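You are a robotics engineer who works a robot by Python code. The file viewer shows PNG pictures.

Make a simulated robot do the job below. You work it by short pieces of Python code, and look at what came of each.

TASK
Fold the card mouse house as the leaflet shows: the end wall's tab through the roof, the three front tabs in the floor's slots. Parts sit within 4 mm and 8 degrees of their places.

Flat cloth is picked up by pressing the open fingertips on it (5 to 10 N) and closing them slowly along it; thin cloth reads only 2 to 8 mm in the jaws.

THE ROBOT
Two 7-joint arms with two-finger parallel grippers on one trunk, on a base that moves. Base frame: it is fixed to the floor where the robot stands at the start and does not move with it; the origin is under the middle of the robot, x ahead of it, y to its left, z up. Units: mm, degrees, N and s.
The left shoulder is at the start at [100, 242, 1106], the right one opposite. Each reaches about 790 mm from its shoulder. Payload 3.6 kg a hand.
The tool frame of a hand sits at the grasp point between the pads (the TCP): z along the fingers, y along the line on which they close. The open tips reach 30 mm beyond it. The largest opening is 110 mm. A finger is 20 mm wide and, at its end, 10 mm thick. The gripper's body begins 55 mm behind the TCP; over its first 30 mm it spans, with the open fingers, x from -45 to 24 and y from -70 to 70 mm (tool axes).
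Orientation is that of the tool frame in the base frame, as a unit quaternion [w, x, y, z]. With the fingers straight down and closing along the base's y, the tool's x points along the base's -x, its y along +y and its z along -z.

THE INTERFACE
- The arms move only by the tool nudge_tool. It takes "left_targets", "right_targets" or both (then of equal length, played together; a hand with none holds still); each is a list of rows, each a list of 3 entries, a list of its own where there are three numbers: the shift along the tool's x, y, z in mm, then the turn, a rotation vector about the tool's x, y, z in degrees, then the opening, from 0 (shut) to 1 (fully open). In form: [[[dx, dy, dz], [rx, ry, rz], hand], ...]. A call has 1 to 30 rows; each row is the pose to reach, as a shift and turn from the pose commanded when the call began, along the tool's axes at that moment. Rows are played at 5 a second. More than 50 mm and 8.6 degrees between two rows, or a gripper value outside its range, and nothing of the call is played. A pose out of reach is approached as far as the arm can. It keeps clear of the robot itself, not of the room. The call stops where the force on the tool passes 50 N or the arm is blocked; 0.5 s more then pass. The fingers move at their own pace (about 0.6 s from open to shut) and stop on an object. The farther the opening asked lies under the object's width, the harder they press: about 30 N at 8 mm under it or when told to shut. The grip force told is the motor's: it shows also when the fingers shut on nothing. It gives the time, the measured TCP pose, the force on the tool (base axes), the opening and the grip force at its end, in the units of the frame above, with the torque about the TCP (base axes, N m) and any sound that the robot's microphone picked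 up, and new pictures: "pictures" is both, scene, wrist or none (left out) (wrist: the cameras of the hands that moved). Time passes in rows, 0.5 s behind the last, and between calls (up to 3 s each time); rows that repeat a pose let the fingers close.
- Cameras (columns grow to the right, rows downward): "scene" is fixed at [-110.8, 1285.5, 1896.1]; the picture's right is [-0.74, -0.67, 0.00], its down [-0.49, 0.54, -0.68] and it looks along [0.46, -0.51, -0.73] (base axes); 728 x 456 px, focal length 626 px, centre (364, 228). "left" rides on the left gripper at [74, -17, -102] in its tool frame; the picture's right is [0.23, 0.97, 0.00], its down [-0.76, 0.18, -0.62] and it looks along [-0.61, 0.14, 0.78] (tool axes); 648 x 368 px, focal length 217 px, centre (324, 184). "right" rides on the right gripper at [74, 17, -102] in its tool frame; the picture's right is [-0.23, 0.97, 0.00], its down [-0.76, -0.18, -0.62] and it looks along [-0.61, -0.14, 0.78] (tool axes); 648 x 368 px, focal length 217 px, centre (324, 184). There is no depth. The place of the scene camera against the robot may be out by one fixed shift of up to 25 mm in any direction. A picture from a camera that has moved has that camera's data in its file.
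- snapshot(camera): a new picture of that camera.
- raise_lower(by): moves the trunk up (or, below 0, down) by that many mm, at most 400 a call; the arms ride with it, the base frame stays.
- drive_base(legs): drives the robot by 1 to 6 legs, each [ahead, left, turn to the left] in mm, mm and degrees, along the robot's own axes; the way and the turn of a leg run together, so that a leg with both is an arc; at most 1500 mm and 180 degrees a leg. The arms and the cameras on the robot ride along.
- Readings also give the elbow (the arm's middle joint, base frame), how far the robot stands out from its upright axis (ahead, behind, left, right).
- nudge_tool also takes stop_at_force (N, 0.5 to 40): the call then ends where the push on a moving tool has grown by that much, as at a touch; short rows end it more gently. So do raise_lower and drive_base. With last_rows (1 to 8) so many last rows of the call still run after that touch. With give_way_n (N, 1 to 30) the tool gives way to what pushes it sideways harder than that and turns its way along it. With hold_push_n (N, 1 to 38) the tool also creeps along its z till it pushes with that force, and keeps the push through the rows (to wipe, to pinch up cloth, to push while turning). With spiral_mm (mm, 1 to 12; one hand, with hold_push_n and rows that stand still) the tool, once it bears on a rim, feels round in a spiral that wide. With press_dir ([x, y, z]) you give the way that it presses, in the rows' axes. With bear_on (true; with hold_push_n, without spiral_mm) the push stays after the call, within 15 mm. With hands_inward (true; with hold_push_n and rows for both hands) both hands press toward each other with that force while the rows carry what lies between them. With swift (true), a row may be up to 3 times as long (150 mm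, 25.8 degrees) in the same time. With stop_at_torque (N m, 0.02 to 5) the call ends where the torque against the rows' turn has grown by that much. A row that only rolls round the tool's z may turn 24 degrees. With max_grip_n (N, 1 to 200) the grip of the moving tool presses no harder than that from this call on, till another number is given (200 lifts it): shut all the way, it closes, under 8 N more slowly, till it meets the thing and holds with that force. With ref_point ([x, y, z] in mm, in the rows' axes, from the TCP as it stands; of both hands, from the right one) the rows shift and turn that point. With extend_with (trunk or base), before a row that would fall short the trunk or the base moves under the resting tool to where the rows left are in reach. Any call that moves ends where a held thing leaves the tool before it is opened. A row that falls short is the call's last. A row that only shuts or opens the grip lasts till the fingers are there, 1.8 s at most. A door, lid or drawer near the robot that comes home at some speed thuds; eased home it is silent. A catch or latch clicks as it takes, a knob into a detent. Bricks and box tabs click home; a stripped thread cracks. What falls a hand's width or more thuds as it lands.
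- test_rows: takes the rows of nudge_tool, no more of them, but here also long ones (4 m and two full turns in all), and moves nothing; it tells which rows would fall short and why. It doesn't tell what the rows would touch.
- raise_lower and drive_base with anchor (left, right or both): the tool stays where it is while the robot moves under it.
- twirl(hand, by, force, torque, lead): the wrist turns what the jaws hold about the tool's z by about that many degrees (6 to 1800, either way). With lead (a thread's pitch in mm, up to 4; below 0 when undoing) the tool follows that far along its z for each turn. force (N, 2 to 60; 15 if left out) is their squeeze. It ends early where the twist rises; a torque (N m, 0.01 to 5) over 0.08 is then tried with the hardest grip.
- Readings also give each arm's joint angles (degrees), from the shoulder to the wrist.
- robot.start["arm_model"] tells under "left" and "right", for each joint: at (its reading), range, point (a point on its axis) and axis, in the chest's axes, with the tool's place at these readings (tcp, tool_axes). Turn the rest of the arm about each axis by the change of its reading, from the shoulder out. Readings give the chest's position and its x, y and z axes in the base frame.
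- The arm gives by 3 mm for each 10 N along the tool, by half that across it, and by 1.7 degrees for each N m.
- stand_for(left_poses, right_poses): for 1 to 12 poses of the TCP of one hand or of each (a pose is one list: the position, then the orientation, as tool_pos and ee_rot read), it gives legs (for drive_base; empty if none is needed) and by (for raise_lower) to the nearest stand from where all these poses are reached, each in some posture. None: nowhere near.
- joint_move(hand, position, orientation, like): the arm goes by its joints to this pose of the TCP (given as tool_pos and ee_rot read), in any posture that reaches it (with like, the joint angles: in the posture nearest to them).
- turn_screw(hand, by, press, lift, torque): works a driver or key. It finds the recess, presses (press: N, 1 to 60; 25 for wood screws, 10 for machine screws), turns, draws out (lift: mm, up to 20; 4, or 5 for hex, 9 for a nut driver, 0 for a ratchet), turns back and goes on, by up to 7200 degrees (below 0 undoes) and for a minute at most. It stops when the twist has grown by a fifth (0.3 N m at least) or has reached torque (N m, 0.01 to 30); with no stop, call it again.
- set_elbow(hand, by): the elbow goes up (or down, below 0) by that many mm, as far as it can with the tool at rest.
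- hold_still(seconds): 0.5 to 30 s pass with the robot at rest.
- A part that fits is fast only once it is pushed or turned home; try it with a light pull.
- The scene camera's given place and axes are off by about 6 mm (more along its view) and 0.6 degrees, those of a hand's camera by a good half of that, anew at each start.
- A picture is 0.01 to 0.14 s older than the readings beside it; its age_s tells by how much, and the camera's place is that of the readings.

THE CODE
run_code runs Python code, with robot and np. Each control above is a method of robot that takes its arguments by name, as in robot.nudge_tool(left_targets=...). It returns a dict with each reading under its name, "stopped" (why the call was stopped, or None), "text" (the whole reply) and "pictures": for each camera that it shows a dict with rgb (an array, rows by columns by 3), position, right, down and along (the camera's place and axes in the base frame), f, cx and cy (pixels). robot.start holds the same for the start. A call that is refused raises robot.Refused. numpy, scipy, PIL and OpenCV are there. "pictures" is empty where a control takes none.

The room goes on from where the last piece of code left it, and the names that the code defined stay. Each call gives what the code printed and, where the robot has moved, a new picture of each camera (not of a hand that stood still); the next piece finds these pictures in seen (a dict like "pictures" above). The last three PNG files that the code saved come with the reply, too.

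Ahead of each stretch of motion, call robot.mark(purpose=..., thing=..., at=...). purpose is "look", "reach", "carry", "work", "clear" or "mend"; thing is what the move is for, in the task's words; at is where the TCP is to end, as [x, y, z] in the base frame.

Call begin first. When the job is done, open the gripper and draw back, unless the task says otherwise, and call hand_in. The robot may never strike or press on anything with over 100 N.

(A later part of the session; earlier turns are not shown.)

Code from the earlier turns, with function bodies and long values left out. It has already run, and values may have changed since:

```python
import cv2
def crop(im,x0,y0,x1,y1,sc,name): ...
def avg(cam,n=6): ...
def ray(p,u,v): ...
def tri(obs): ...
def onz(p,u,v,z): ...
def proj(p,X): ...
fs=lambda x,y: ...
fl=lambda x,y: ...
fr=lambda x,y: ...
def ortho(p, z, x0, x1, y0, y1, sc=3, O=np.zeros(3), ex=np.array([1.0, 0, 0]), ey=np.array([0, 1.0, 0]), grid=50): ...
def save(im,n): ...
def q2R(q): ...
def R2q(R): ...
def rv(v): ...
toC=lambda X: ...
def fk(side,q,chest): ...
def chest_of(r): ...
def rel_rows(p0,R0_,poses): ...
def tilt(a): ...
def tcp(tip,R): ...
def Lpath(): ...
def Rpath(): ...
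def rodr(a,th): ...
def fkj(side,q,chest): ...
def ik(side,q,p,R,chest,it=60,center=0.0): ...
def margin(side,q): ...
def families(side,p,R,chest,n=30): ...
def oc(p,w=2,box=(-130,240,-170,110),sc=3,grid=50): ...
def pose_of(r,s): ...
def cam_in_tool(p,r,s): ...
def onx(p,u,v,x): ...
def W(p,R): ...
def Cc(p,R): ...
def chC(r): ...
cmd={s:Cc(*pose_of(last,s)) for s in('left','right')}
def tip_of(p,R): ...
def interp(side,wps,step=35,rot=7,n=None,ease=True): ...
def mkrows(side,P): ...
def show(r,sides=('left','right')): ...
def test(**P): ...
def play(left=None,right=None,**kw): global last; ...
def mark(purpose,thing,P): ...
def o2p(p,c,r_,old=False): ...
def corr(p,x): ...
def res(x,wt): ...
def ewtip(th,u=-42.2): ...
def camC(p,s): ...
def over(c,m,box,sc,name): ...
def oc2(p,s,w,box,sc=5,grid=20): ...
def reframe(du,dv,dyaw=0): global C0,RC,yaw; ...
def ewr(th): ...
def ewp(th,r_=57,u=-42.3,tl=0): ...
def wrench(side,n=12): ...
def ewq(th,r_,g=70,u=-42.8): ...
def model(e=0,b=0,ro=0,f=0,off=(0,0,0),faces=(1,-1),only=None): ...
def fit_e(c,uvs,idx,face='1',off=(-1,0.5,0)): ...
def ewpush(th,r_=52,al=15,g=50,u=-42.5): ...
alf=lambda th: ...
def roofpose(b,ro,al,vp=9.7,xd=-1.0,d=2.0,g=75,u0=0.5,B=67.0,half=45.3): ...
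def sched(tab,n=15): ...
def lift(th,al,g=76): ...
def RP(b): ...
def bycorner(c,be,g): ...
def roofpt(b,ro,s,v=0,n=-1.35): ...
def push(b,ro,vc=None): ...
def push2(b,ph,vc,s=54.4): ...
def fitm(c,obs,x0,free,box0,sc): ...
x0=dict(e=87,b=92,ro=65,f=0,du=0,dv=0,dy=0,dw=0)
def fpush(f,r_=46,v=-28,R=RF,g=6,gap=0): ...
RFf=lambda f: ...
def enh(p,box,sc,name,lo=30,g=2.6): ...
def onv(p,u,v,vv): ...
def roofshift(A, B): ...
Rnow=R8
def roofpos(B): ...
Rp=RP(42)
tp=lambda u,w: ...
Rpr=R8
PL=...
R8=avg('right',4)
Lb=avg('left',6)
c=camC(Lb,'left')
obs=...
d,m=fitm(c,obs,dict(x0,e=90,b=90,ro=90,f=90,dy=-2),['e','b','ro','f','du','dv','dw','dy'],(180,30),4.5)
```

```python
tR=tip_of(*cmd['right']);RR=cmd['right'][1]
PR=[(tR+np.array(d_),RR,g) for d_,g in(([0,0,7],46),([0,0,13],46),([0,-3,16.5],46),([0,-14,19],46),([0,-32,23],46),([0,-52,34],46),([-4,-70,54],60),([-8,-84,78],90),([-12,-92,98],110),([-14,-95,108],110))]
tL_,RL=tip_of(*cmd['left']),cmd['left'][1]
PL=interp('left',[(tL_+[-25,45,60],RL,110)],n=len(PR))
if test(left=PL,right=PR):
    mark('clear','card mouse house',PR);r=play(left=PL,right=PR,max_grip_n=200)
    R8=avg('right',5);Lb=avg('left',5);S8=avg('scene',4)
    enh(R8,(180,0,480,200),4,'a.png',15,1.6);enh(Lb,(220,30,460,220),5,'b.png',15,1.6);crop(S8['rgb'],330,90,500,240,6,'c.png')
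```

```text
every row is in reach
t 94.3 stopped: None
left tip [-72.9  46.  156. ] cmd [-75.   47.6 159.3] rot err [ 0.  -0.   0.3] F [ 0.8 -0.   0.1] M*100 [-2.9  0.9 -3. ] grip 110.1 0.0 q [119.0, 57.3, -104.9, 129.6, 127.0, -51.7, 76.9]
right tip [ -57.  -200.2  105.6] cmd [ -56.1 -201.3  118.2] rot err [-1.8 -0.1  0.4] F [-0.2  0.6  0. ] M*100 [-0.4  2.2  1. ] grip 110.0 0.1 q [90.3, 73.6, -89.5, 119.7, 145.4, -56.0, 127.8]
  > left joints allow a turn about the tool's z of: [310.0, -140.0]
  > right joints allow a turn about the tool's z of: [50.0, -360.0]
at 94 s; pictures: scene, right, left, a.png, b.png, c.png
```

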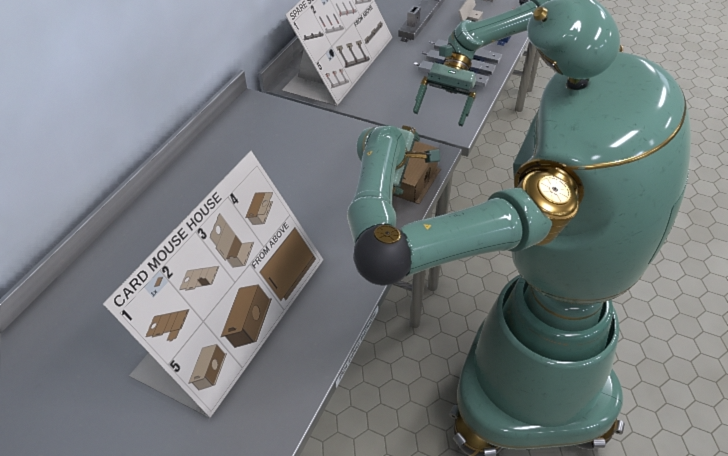

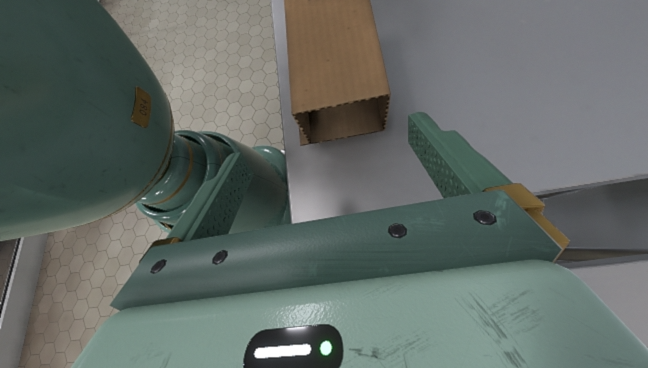

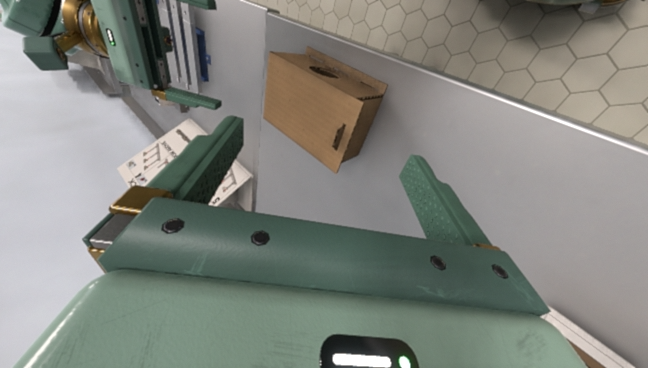

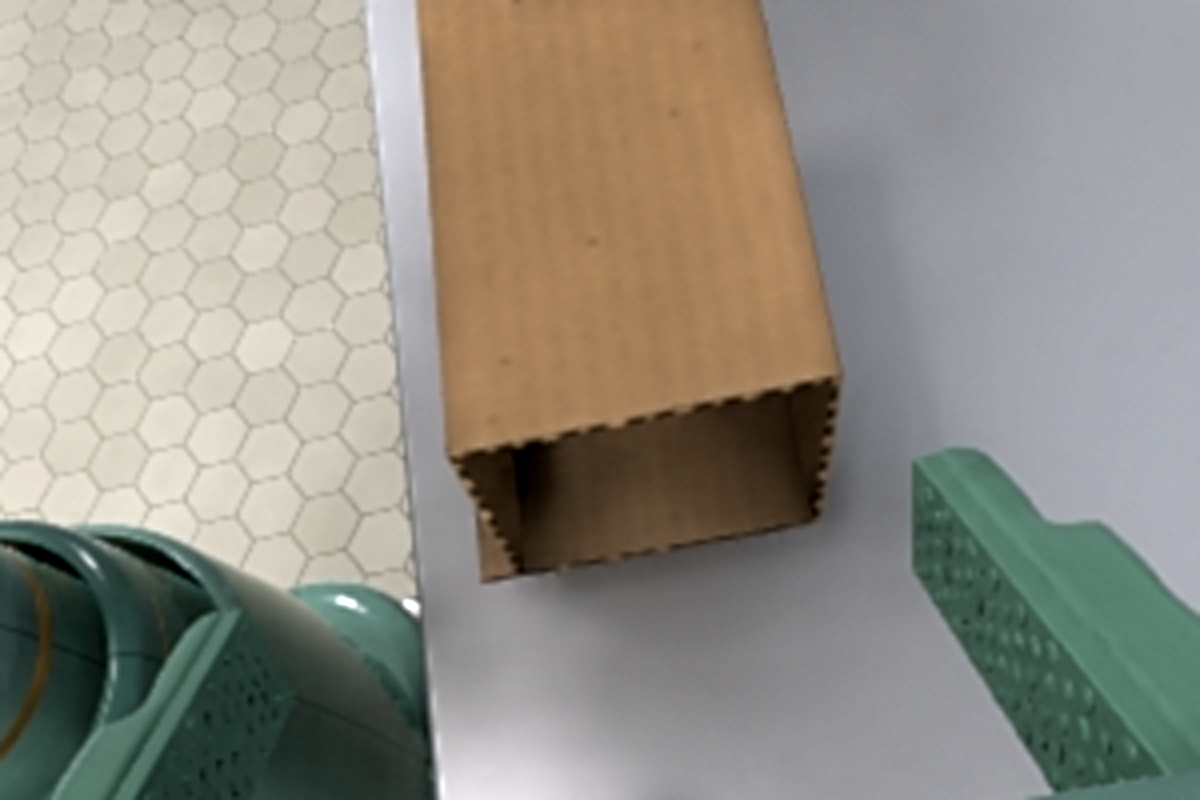

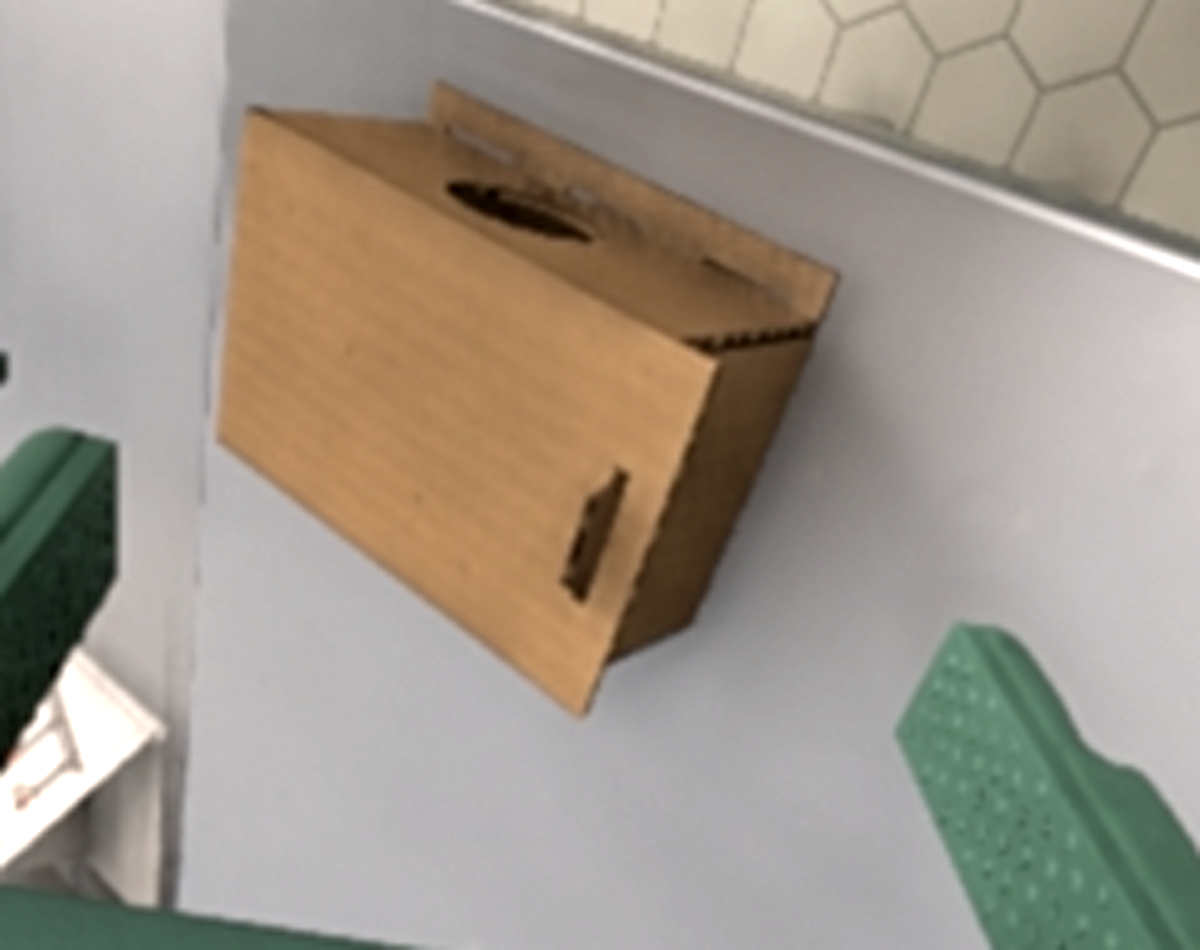

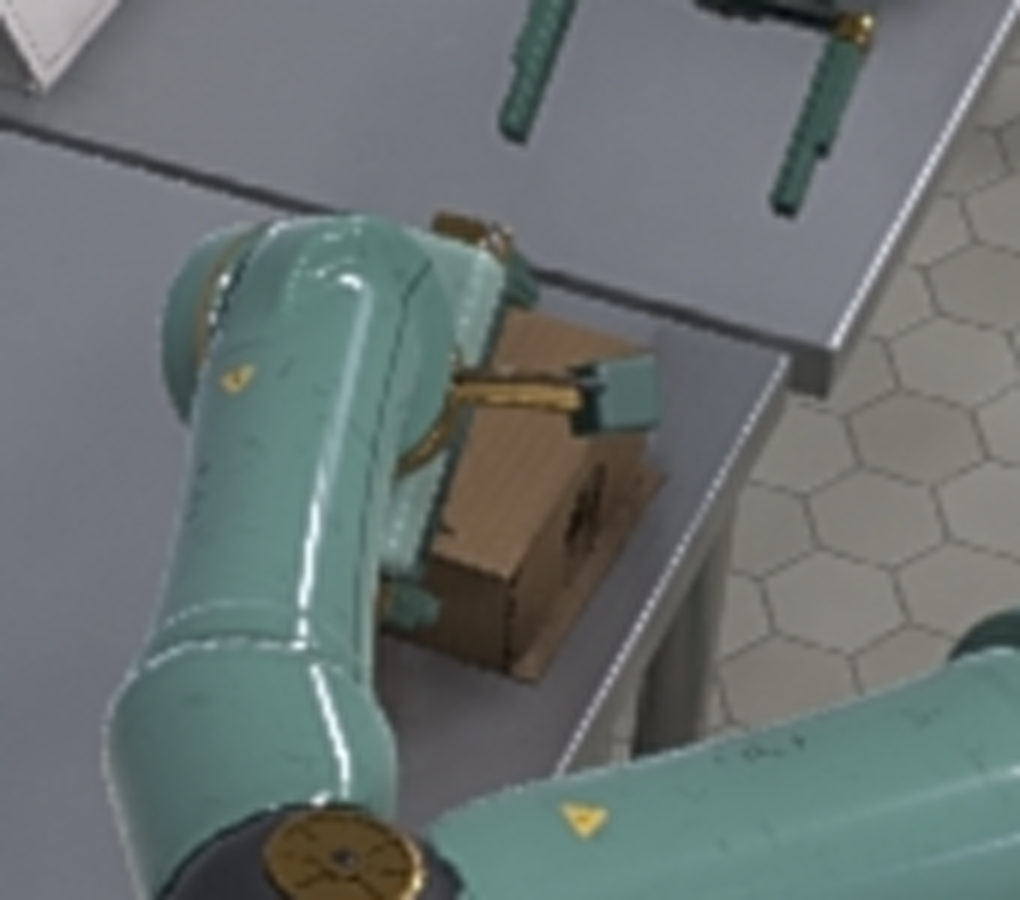

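```python
r=robot.hold_still(seconds=4);print([l for l in r['text'].split('\n') if 'heard' in l])
R9=avg('right',5);L9=avg('left',5)
for a,b,box in((R8,R9,(285,60,395,150)),(Lb,L9,(260,40,395,180))):
    x0_,y0_,x1_,y1_=box;f=lambda p:cv2.cvtColor(p['rgb'][y0_:y1_,x0_:x1_],cv2.COLOR_RGB2GRAY).astype(np.float32)
    print(np.abs(f(a)/f(a).mean()-f(b)/f(b).mean()).max())
c=camC(L9,'left')
obs=[('floor',1,(838,275)),('floor',2,(438,81)),('roof-1',2,(247,105)),('roof-1',3,(217,439)),('roof-1',1,(716,358)),('roof-1',0,(581,717)),('slot-1',2,(618,465)),('slot-1',0,(584,604)),('end1',4,(587,498)),('end1',3,(560,582)),('front-1',1,(816,321)),('front-1',14,(428,121))]
d,m=fitm(c,obs,dict(x0,e=90,b=90,ro=90,f=90,dy=-2),['e','b','ro','f','du','dv','dw','dy'],(220,30),5)
over(c,m,(240,30,420,190),6,'b.png')
c=camC(R9,'right');Rh=rv([0,0,-1.8]);n=Rh[:,1];p0=Rh@[0,-140,0]+[6.8,-3.6,0]
for nm,(x,y) in dict(top_front=(448,456),top_back=(842,372),bottom_back=(819,521),lip=(481,581),front_foot=(515,574)).items():
    o_,d_=ray(c,180+x/4,y/4);print(nm,Rh.T@(o_+d_*((p0-o_)@n)/(d_@n)-p0))
```

```text
[]
0.37392548
0.15503383
{'e': 90.7, 'b': 90.3, 'ro': 89.7, 'f': 90.8, 'du': 7.5, 'dv': -2.3, 'dy': -2.1, 'dw': -0.3} [ 0.  -0.1 -0.4 -0.1 -0.2 -0.2 -0.1  0.1 -0.2  0.9 -0.  -0.  -0.2 -0.5  0.6 -0.5  0.   0.  -0.1  0.1  0.5 -0.1  0.1  0.3 -0.2]
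top_front [-88.5  -0.   68.1]
top_back [ 1.9  0.  68.3]
bottom_back [1.9 0.  2.1]
lip [-100.    -0.     4.1]
front_foot [-89.1   0.    4.5]
at 98 s; pictures: scene, b.png
```

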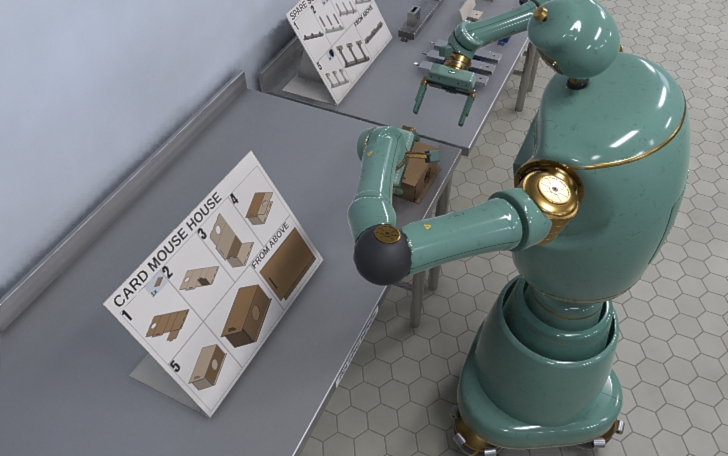

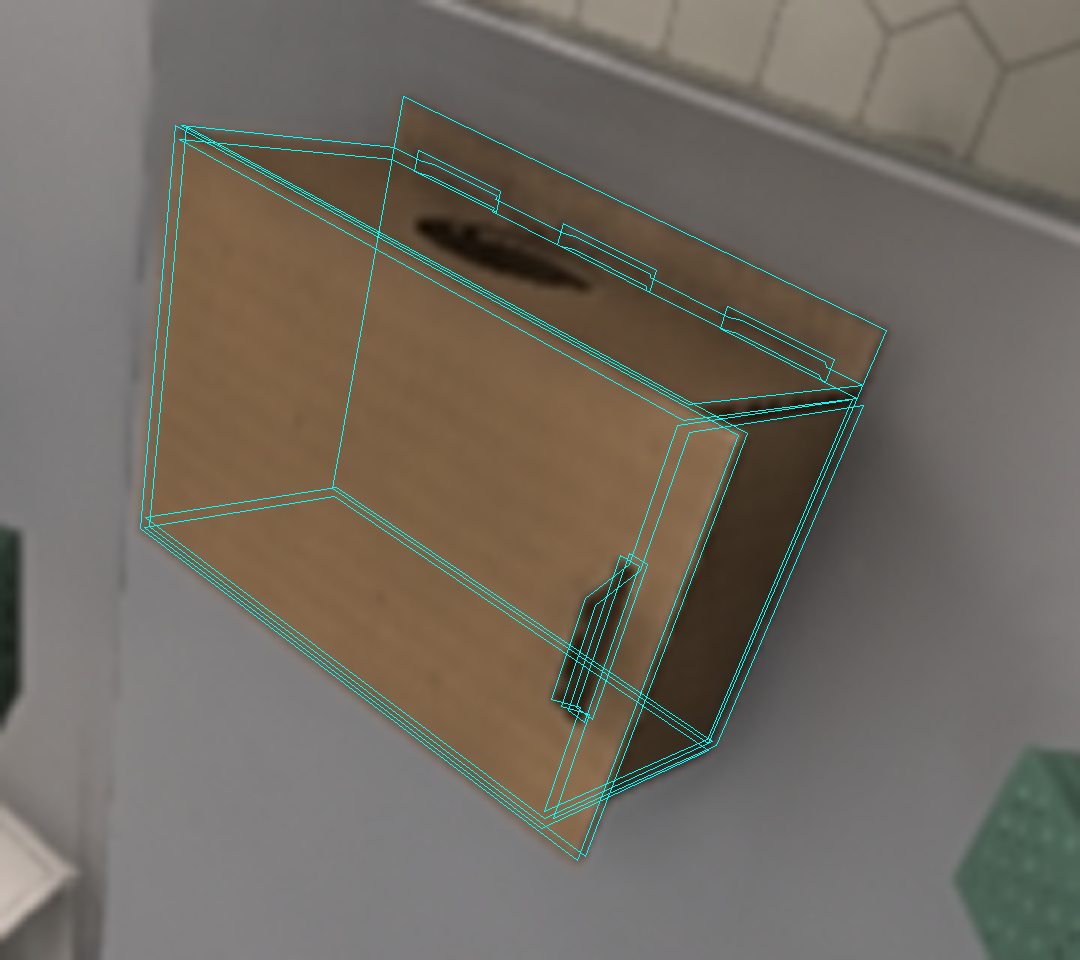

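Request:
hand_in()

```text
Handed in.
```

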